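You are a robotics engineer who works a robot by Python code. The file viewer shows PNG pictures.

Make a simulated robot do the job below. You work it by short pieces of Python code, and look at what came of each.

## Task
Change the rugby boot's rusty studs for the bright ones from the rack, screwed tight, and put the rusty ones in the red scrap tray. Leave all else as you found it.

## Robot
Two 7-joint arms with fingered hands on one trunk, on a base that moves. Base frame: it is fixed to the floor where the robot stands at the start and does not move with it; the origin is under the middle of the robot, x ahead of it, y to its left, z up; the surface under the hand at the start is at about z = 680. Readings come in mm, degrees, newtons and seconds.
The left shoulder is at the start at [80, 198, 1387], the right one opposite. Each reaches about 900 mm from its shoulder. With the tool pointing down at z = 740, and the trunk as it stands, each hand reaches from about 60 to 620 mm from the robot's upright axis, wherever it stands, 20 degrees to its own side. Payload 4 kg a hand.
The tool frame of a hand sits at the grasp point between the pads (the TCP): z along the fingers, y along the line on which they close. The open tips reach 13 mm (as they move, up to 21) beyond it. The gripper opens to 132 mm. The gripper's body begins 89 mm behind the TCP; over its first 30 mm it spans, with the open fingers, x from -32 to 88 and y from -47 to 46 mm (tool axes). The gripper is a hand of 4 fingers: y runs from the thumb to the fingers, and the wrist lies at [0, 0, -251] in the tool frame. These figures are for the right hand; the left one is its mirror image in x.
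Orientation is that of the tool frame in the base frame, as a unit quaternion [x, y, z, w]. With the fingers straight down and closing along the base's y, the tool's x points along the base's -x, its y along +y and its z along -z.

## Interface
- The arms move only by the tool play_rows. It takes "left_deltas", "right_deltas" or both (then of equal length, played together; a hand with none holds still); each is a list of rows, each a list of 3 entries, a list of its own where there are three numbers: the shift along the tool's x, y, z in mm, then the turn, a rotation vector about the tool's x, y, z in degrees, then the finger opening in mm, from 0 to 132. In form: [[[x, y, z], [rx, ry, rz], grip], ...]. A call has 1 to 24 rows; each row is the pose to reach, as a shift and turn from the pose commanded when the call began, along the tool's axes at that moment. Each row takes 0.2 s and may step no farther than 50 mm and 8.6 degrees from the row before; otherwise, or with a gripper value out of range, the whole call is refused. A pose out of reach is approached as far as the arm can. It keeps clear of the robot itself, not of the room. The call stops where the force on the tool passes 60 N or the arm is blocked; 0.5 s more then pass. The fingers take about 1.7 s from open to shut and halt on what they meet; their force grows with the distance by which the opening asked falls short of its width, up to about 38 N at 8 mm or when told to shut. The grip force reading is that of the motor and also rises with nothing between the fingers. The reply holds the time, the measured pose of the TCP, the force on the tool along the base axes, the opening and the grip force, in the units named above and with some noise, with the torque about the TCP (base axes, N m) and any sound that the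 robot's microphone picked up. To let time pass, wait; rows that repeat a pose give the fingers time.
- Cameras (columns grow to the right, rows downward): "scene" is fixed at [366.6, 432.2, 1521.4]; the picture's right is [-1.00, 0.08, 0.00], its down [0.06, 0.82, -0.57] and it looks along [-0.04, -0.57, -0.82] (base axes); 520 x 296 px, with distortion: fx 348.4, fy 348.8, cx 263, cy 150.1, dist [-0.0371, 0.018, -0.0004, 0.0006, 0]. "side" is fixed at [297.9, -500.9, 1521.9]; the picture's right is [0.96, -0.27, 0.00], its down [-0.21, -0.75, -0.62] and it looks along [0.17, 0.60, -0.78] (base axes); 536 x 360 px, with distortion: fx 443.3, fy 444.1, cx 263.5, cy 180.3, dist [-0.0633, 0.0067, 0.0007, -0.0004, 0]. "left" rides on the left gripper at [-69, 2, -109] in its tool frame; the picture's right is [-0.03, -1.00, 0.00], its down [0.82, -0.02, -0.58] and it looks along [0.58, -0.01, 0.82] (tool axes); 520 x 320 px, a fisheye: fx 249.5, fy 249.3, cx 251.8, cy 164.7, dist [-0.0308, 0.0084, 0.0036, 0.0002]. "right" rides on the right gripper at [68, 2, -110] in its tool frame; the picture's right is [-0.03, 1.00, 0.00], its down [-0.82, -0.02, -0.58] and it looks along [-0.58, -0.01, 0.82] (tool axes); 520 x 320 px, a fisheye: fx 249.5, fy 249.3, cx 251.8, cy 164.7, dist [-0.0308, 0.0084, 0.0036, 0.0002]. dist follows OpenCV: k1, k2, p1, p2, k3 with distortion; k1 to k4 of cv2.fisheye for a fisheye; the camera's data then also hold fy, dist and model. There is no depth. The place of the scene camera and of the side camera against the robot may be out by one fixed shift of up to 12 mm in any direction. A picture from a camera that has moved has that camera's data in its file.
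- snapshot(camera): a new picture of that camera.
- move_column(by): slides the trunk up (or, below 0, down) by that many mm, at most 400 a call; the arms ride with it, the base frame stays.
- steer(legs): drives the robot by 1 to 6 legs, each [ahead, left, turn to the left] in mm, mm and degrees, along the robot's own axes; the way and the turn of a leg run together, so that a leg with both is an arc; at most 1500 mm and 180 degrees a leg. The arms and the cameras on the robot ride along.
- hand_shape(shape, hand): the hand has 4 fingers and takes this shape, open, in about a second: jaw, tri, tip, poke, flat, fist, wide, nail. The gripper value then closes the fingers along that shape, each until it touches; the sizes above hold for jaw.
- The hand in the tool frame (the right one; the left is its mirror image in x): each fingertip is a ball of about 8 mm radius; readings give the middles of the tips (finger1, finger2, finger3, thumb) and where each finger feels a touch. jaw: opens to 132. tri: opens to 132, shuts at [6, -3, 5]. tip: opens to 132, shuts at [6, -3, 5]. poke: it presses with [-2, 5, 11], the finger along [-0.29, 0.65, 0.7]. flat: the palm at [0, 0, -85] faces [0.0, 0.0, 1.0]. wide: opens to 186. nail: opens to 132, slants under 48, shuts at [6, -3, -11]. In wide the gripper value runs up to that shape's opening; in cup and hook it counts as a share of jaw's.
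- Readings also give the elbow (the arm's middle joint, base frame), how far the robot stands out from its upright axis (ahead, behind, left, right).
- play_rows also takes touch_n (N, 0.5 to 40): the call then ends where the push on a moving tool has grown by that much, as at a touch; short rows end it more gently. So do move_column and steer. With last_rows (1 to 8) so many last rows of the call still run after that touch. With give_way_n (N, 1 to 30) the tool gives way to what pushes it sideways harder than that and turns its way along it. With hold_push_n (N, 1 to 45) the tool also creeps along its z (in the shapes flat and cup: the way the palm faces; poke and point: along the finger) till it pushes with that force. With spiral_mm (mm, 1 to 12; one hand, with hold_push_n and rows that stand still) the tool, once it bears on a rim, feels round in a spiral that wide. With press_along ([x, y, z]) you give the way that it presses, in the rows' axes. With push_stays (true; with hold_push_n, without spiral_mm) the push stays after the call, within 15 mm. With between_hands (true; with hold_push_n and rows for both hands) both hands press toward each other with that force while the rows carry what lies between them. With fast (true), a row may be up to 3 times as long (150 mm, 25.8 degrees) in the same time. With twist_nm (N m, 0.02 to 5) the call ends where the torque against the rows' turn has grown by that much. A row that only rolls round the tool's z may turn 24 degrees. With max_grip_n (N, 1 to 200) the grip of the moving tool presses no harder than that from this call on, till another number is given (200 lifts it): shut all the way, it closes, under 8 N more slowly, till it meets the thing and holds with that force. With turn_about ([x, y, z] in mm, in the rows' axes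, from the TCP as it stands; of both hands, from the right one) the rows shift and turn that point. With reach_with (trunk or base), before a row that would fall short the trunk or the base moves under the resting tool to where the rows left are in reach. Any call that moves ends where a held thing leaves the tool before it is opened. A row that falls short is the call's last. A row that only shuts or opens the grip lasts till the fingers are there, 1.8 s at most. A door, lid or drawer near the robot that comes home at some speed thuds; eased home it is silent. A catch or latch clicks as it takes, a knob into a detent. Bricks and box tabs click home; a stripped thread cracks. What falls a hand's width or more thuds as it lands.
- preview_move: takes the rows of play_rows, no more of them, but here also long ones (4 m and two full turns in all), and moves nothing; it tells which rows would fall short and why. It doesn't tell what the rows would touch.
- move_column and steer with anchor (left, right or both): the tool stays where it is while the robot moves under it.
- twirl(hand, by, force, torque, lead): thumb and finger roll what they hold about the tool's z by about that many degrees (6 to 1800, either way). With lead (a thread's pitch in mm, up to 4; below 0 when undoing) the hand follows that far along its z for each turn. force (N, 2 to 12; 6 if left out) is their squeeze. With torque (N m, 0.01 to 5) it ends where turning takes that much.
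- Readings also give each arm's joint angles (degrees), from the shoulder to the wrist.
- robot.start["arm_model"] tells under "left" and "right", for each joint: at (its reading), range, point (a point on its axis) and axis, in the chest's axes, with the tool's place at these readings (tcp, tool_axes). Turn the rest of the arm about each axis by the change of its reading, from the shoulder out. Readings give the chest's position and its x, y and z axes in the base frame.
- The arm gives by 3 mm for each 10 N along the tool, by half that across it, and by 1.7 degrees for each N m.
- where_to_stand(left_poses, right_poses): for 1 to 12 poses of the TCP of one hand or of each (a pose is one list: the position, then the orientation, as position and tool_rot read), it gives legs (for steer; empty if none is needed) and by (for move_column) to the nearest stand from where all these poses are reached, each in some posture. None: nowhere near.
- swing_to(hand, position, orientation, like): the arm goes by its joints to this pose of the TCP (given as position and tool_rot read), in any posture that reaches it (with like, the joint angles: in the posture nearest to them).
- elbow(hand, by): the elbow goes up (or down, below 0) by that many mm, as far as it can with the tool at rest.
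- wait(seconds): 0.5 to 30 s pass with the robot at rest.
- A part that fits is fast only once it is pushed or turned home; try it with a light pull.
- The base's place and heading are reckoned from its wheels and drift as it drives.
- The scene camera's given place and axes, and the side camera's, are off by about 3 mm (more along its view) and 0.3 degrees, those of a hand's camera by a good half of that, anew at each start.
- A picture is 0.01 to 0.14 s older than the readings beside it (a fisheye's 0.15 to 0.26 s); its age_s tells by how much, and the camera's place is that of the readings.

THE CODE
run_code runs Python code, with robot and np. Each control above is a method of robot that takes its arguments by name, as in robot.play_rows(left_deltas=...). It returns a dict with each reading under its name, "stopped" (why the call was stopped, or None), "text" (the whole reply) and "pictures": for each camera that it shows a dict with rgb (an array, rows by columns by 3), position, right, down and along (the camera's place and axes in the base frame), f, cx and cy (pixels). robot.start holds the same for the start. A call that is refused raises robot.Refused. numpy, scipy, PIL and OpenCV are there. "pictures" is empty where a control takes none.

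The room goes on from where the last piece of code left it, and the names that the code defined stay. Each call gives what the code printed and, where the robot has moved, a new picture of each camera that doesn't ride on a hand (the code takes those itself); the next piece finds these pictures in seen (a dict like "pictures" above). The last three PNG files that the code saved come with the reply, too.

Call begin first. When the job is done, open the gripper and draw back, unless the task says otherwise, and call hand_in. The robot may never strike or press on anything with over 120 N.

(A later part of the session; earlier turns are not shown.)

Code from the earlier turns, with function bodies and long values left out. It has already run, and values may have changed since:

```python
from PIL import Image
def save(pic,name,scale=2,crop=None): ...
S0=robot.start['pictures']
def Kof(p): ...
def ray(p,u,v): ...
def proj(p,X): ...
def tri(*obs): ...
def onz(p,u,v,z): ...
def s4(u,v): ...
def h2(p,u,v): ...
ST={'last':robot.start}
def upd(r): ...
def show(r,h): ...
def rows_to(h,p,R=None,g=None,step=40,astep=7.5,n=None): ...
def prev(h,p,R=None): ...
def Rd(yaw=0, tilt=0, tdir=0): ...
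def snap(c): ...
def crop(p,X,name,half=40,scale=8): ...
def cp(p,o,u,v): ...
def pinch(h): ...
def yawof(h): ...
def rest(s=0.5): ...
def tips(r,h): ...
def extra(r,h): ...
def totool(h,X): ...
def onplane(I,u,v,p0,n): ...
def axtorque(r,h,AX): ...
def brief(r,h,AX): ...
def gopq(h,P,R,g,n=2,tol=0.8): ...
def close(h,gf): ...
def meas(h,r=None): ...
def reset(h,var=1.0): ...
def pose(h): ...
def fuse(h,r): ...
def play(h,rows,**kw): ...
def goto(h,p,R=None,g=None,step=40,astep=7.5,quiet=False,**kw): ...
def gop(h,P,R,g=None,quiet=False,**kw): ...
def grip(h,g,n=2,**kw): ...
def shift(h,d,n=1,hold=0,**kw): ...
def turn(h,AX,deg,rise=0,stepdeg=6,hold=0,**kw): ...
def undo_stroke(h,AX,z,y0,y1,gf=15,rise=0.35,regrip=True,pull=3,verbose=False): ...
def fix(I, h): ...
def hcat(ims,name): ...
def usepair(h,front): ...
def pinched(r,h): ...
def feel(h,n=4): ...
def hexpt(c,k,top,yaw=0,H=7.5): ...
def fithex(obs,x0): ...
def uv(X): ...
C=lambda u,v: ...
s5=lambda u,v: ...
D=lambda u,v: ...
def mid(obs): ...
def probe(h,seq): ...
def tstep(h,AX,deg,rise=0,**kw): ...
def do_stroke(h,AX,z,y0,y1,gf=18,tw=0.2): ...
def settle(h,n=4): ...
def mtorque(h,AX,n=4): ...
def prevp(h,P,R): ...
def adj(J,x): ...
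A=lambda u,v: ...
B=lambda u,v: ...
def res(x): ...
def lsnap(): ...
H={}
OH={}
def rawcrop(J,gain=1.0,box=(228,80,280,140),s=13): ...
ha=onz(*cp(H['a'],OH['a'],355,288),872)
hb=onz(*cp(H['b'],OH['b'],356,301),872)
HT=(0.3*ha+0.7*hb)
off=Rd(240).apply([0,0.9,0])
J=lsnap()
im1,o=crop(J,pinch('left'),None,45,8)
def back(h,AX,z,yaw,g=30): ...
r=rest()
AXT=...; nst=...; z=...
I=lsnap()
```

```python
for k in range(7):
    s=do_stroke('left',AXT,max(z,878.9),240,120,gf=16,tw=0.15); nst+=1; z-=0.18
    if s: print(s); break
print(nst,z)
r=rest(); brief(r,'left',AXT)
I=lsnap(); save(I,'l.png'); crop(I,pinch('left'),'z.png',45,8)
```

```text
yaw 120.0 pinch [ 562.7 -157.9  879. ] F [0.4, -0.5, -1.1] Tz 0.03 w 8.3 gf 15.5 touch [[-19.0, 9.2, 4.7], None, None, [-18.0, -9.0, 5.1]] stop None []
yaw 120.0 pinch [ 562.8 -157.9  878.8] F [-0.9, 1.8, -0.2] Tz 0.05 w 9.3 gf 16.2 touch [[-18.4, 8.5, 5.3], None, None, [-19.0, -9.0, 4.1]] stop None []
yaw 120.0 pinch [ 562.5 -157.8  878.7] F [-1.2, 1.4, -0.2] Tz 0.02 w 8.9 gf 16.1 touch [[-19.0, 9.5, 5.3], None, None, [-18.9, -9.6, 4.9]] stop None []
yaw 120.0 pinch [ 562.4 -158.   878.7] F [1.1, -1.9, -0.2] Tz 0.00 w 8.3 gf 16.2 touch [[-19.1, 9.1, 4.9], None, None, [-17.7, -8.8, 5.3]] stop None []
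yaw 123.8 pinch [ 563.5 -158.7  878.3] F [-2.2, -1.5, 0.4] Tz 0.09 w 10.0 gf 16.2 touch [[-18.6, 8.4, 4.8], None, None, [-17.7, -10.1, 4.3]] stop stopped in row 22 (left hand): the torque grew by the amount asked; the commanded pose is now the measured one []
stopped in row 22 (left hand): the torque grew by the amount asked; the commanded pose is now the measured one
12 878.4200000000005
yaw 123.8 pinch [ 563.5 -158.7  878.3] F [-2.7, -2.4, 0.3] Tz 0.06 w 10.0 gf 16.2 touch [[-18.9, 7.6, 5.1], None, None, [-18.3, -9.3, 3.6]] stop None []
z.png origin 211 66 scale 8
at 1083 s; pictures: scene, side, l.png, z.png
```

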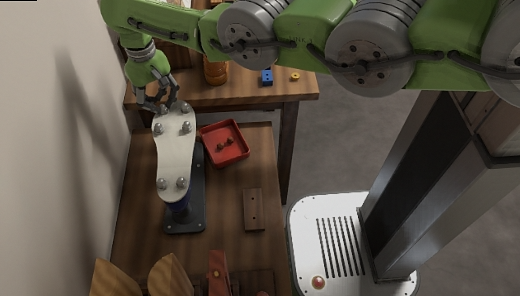

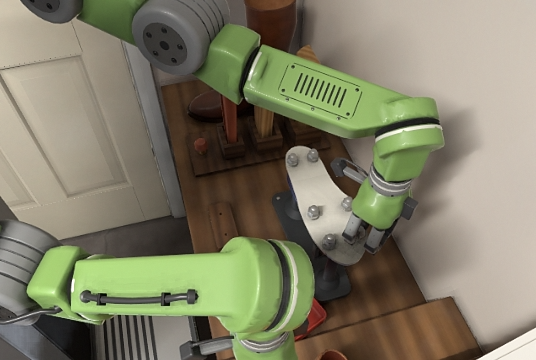

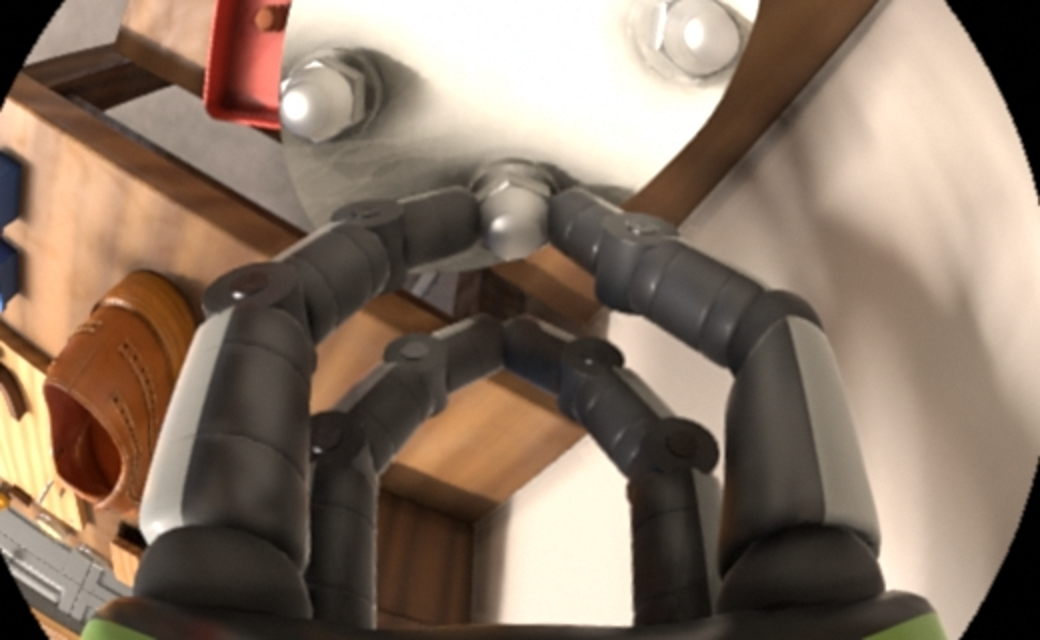

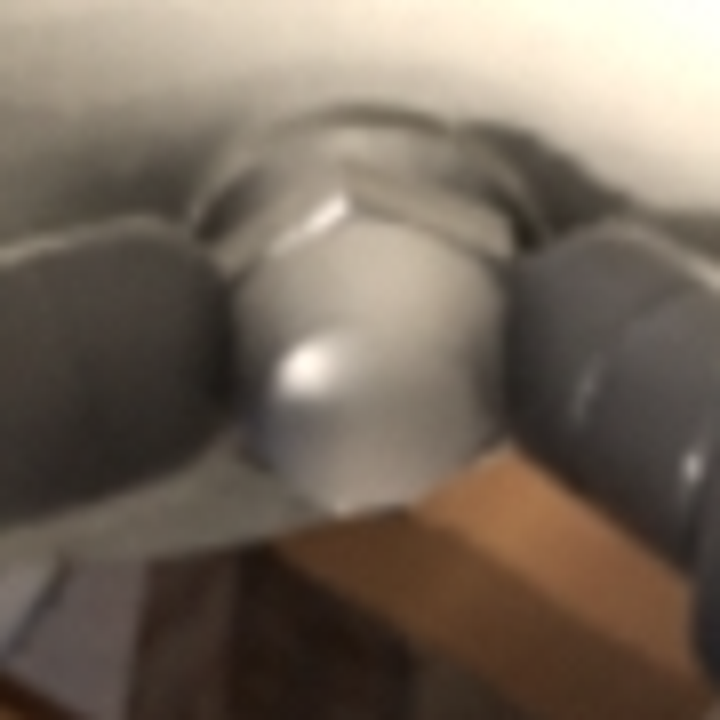

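```python
def tighten(h,AX,z,y0,nmax,tmax=0.45,step=-3):
    back(h,AX,z,y0)
    r=close(h,38); brief(r,h,AX)
    for k in range(nmax):
        r=turn(h,AX,step,stepdeg=1.5,hold=1); t,r2=mtorque(h,AX,3)
        print('yaw %.1f'%(yawof(h)%360),'T %.2f'%t,r2[h+'_mean force'],r2.get(h+'_touch'),r2[h+'_finger_force'],r['stopped'],[(k,r[k]) for k in r if 'sound' in k or 'heard' in k])
        if t>tmax or np.linalg.norm(r2[h+'_mean force'])>8: break
    back(h,AX,z,180); rest(); return lsnap()
grip('left',30,2); settle('left',6)
AXT=np.array([562.6,-157.9])
Ja=tighten('left',AXT,878.9,194,9)
Jb=tighten('left',AXT,878.9,184,7)
hcat([rawcrop(Ja,0.95),rawcrop(Jb,0.95)],'z.png')
```

```text
yaw -166.0 pinch [ 562.6 -157.9  878.8] F [-0.5, 1.5, -1.0] Tz -0.03 w 9.4 gf 38.4 touch [[-19.5, 10.2, 6.9], None, None, [-18.3, -7.8, 3.8]] stop None []
yaw 191.0 T 0.08 [-1.09, 1.33, 0.25] [[-19.8, 11.4, 9.5], None, None, [-18.2, -7.9, 4.1]] 38.1 None []
yaw 188.0 T 0.18 [0.67, 1.04, 0.03] [[-19.7, 12.8, 10.1], None, None, [-19.2, -8.5, 4.1]] 37.8 None []
yaw 185.0 T 0.32 [-1.49, 2.42, 0.06] [[-20.5, 11.9, 10.6], None, None, [-19.0, -7.9, 3.7]] 37.8 None []
yaw 182.0 T 0.30 [-0.97, 1.42, 0.23] [[-20.1, 12.3, 12.3], None, None, [-17.8, -8.1, 3.7]] 38.2 None []
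yaw 179.0 T 0.34 [-1.59, 1.35, 0.81] [[-18.7, 12.2, 11.8], None, None, [-18.9, -8.5, 3.5]] 37.7 None []
yaw 176.0 T 0.32 [-1.02, 1.03, 0.96] [[-19.1, 13.0, 11.8], None, None, [-18.6, -9.1, 4.4]] 38.0 None []
yaw 173.0 T 0.31 [-1.99, 1.32, 1.39] [[-17.2, 12.4, 12.0], None, None, [-17.9, -8.5, 4.0]] 38.4 None []
yaw 170.0 T 0.33 [-2.72, 1.76, 0.69] [[-18.1, 11.9, 10.4], None, None, [-18.2, -9.2, 4.1]] 37.8 None []
yaw 167.0 T 0.29 [-2.93, 1.16, -0.06] [[-16.7, 12.1, 11.6], None, None, [-16.7, -8.9, 4.5]] 38.3 None []
yaw -176.0 pinch [ 562.7 -157.9  878.8] F [-0.2, -0.3, -0.7] Tz -0.02 w 9.6 gf 38.1 touch [[-19.2, 10.9, 8.5], None, None, [-18.7, -8.6, 3.9]] stop None []
yaw 181.0 T 0.10 [-0.12, 1.0, -0.13] [[-18.2, 10.9, 7.7], None, None, [-18.9, -8.7, 4.0]] 37.3 None []
yaw 178.0 T 0.13 [-0.71, 1.79, -0.21] [[-18.7, 10.0, 8.6], None, None, [-19.2, -9.1, 4.5]] 38.3 None []
yaw 175.0 T 0.28 [-1.27, 0.37, -0.44] [[-19.3, 10.5, 9.0], None, None, [-17.9, -8.3, 4.3]] 37.9 None []
yaw 172.0 T 0.27 [0.68, -1.16, -2.15] [[-18.5, 10.7, 8.2], None, None, [-18.0, -9.8, 4.4]] 37.5 None []
yaw 169.0 T 0.36 [-0.24, 1.28, 0.02] [[-18.6, 11.4, 7.3], None, None, [-17.8, -9.0, 4.4]] 38.4 None []
yaw 166.0 T 0.39 [-0.07, 1.24, 0.46] [[-19.2, 10.4, 6.4], None, None, [-18.0, -9.1, 4.0]] 38.1 None []
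yaw 163.0 T 0.49 [-0.95, -0.13, -0.49] [[-18.6, 10.2, 4.8], None, None, [-17.2, -8.0, 3.6]] 37.8 None []
at 1149 s; pictures: scene, side, z.png
```

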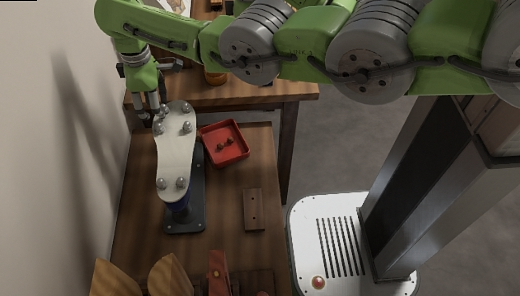

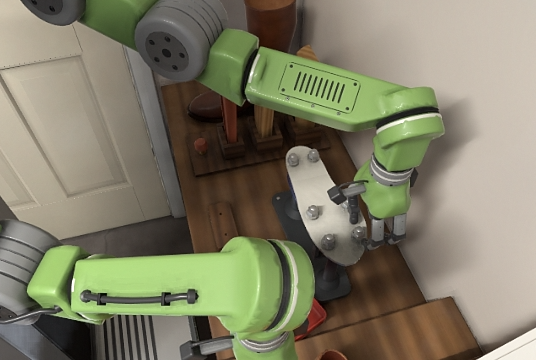

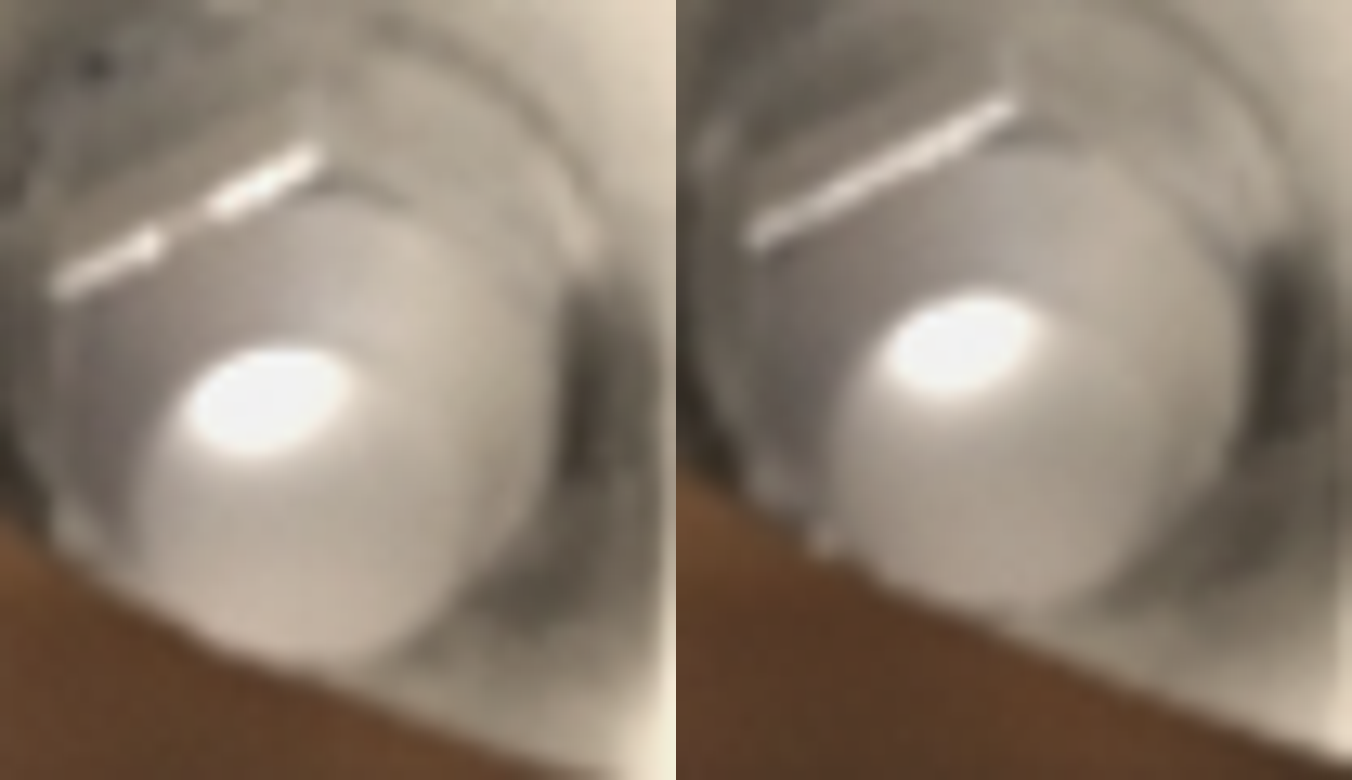

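```python
shift('left',[0,0,45],5,2)
gop('left',[500,-70,930],Rd(180),g=110,step=25); rest()
F1=lsnap(); save(F1,'l.png')
r=upd(robot.move_column(by=60)); print(r['stopped'],r['left_position'],r['right_position'],r['chest position']); rest(); reset('left'); reset('right')
goto('left',[380,90,990],Rd(90),g=110,step=30)
goto('left',[305,150,985],Rd(20),g=132,step=30)
r=upd(robot.hand_shape(shape='jaw',hand='left')); r=upd(robot.hand_shape(shape='jaw',hand='right')); rest(); reset('left'); reset('right')
goto('right',[340,-200,1000],Rd(0),g=132,step=30,max_grip_n=200); rest(1)
F2=snap('right'); save(F2,'r.png')
S=snap('scene'); a=Image.fromarray(S0['scene']['rgb'][0:296,80:340]).resize((780,888),Image.BICUBIC); b=Image.fromarray(S['rgb'][0:296,80:340]).resize((780,888),Image.BICUBIC); hcat([a,b],'z.png')
```

```text
pinch [500.2 -70.2 929.8] yaw -179.9
t 1152.2 stop: None | pos [518.9, -70.8, 933.9] rot [1.0, 0.002, -0.001, 0.002] F [-1.2, -0.4, 0.4] T [0.02, 0.02, -0.01] w 108.4 gf 0.2 J [-31.3, 18.5, 38.0, 55.0, 122.5, 144.9, 64.0]
None [517.8, -69.6, 993.8] [343.0, -331.3, 967.7] [2.4, -1.0, 1390.1]
t 1158.4 stop: None | pos [381.6, 90.7, 990.5] rot [-0.707, 0.707, -0.004, 0.002] F [0.4, -0.2, 0.0] T [0.05, 0.02, -0.05] w 108.4 gf 0.1 J [-19.8, -44.5, 85.0, 70.5, 123.5, 143.3, -36.7]
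t 1161.1 stop: None | pos [304.2, 147.5, 984.6] rot [-0.172, 0.985, 0.001, 0.002] F [0.2, -0.2, -0.3] T [0.0, -0.01, 0.02] w 131.9 gf 0.1 J [-12.5, -67.3, 84.7, 93.0, 123.8, 142.8, -113.7]
t 1164.6 stop: stopped in row 2 (right hand): the arm was blocked (arm near the robot's body); the commanded pose is now the measured one | pos [341.4, -322.0, 972.9] rot [-0.001, 1.0, 0.001, -0.001] F [-0.3, -0.4, -0.4] T [-0.01, 0.04, -0.02] w 131.2 gf 0.1 J [25.6, -40.8, 69.3, 89.0, 107.5, 162.1, -8.3]
at 1166 s; pictures: scene, side, l.png, r.png, z.png
```

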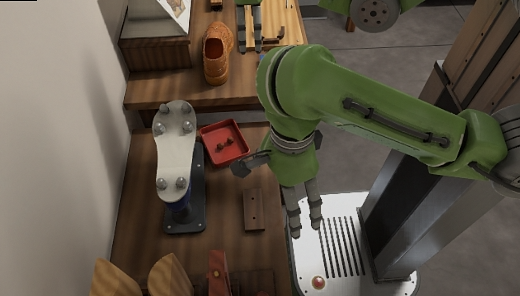

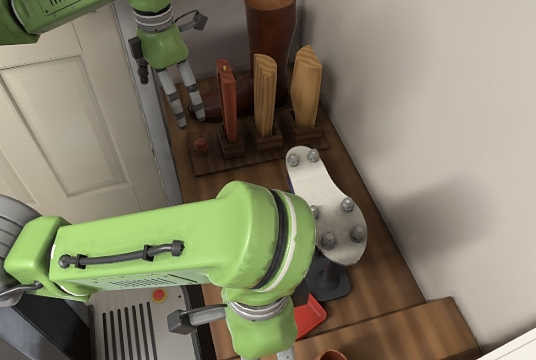

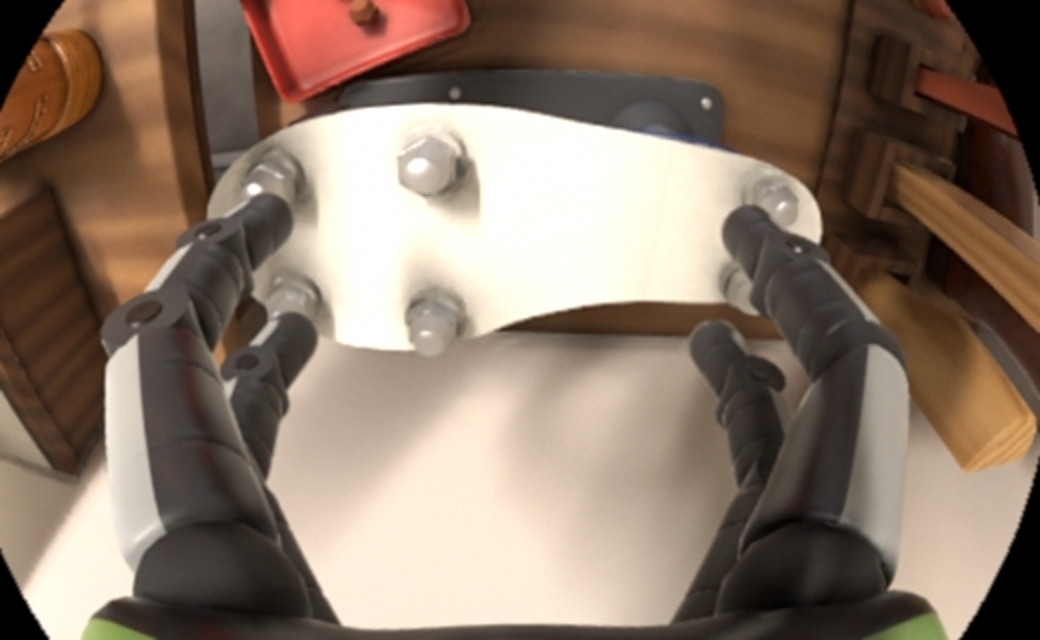

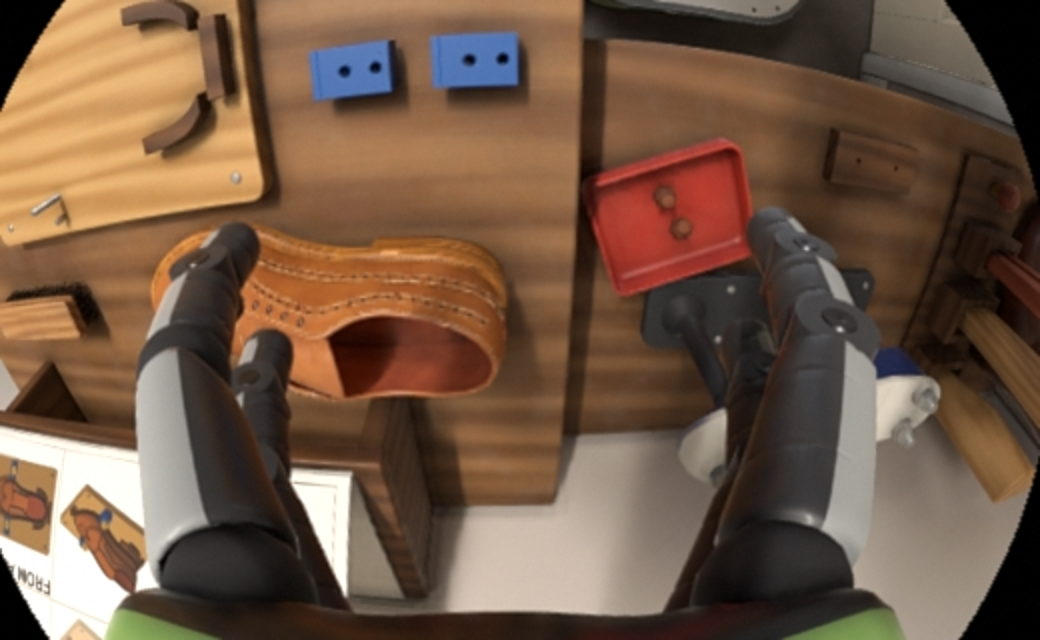

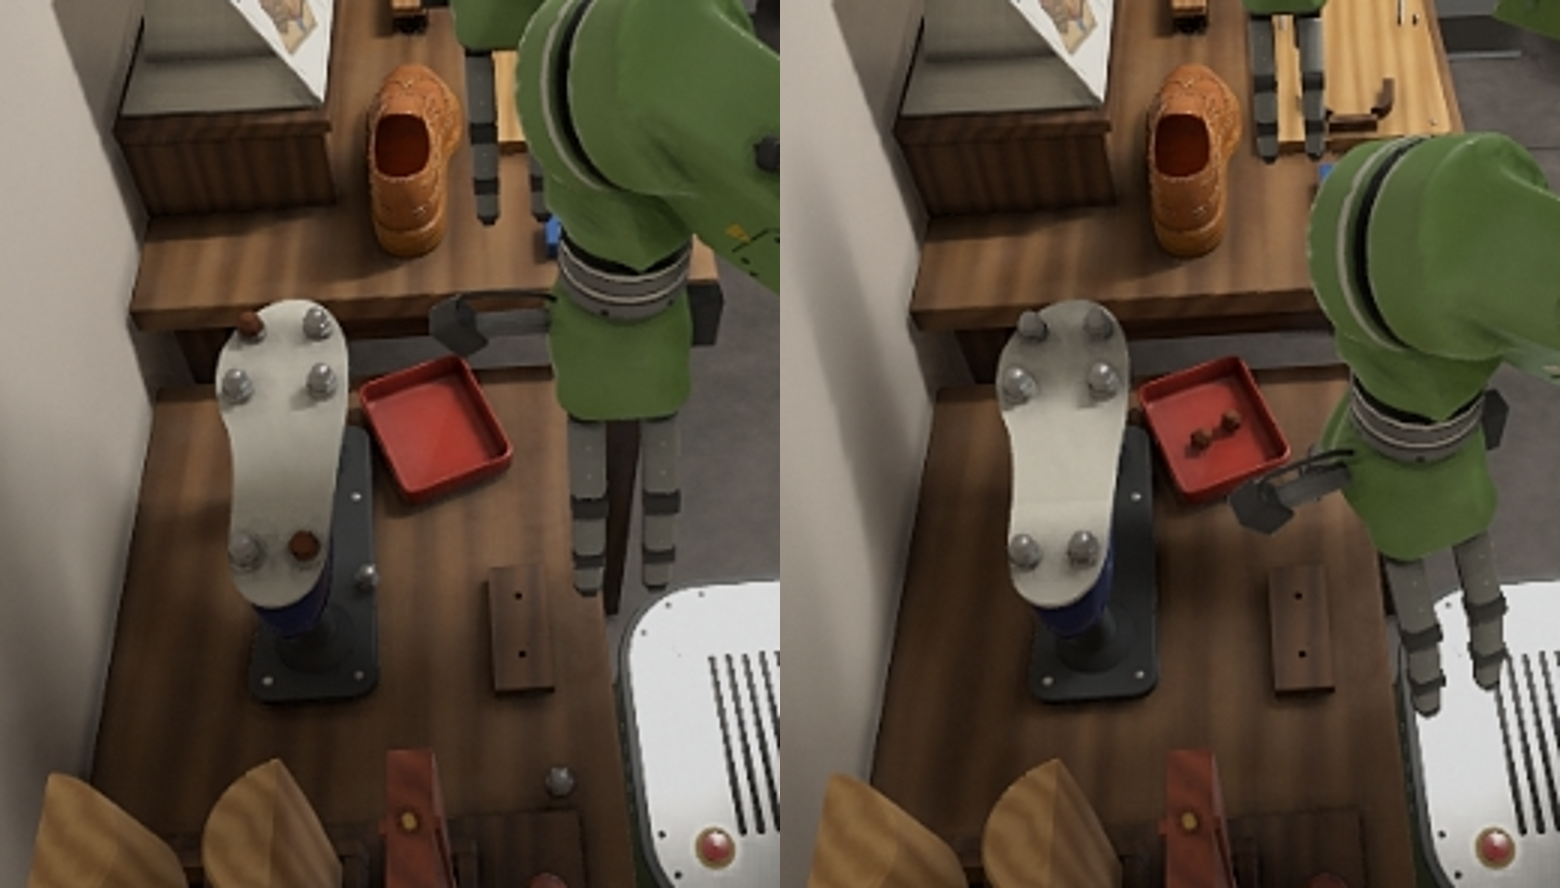

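```python
reset('right'); reset('left')
goto('right',[352,-325,945],Rd(0),g=132,step=8)
goto('left',[325,130,960],Rd(20),g=132,step=8)
r=rest(1); print(r['text'])
```

```text
t 1166.9 stop: None | pos [352.2, -325.6, 943.6] rot [-0.001, 1.0, 0.0, -0.002] F [-0.4, -0.8, 0.7] T [-0.01, -0.03, 0.0] w 131.2 gf 0.0 J [25.2, -35.9, 61.7, 88.1, 117.1, 151.3, 1.7]
t 1168.4 stop: None | pos [325.7, 131.4, 960.0] rot [-0.173, 0.985, 0.001, 0.001] F [-0.1, -0.1, 0.1] T [0.02, -0.01, 0.04] w 131.9 gf 0.1 J [-15.3, -56.6, 78.4, 89.1, 122.9, 143.8, -111.7]
time_s: 1169.4
left_position: [325.6, 131.4, 960.1]
left_tool_rot: [-0.173, 0.985, 0.001, 0.002]
left_ft_force: [0.4, 0.6, -0.1]
left_mean force: [0.06, -0.05, 0.13]
left_torque: [-0.02, 0.02, -0.02]
left_gripper_width: 131.9
left_finger_force: 0.1
left_shape: jaw
left_fingertips: [[-19.1, 74.4, 5.0], [18.5, 73.9, 6.1], [16.9, -73.6, 6.0], [-19.3, -74.1, 5.6]]
left_joint angles: [-15.3, -56.7, 78.4, 89.2, 123.0, 143.8, -111.7]
left_elbow: [34.7, 208.8, 1135.3]
right_position: [352.1, -325.5, 943.7]
right_tool_rot: [-0.001, 1.0, 0.0, -0.001]
right_ft_force: [0.7, -0.1, -0.3]
right_mean force: [-0.18, -0.11, 0.07]
right_torque: [-0.01, -0.02, -0.02]
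right_gripper_width: 131.2
right_finger_force: 0.1
right_shape: jaw
right_fingertips: [[18.2, 74.1, 4.3], [-18.1, 73.8, 5.5], [-18.3, -73.9, 6.3], [18.1, -73.7, 4.9]]
right_joint angles: [25.2, -37.4, 64.5, 86.7, 117.4, 150.9, 2.0]
right_elbow: [85.0, -202.2, 1103.4]
trunk travel left (down, up): [-782.0, 58.0]
robot x, y, heading: [-1.4, -3.9, -0.3]
stands out: [417.0, 275.0, 301.0, 409.0]
chest position: [1.4, -0.2, 1371.4]
chest axes: [[1.0, 0.0, -0.0007], [0.0, 1.0, 0.0003], [0.0007, -0.0003, 1.0]]
stops so far: 1
at 1169 s; pictures: scene, side
```

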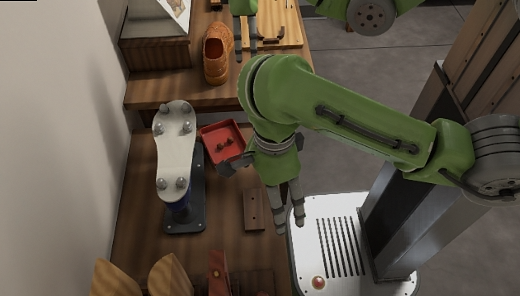

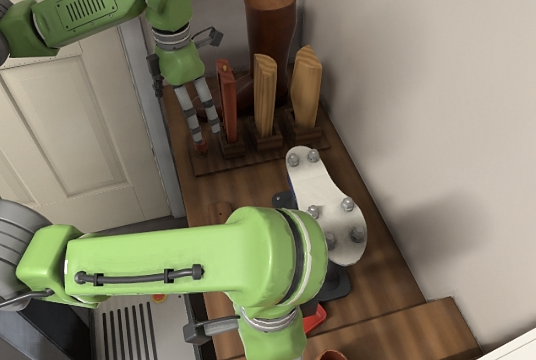

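Request:
hand_in()

```text
Handed in.
```

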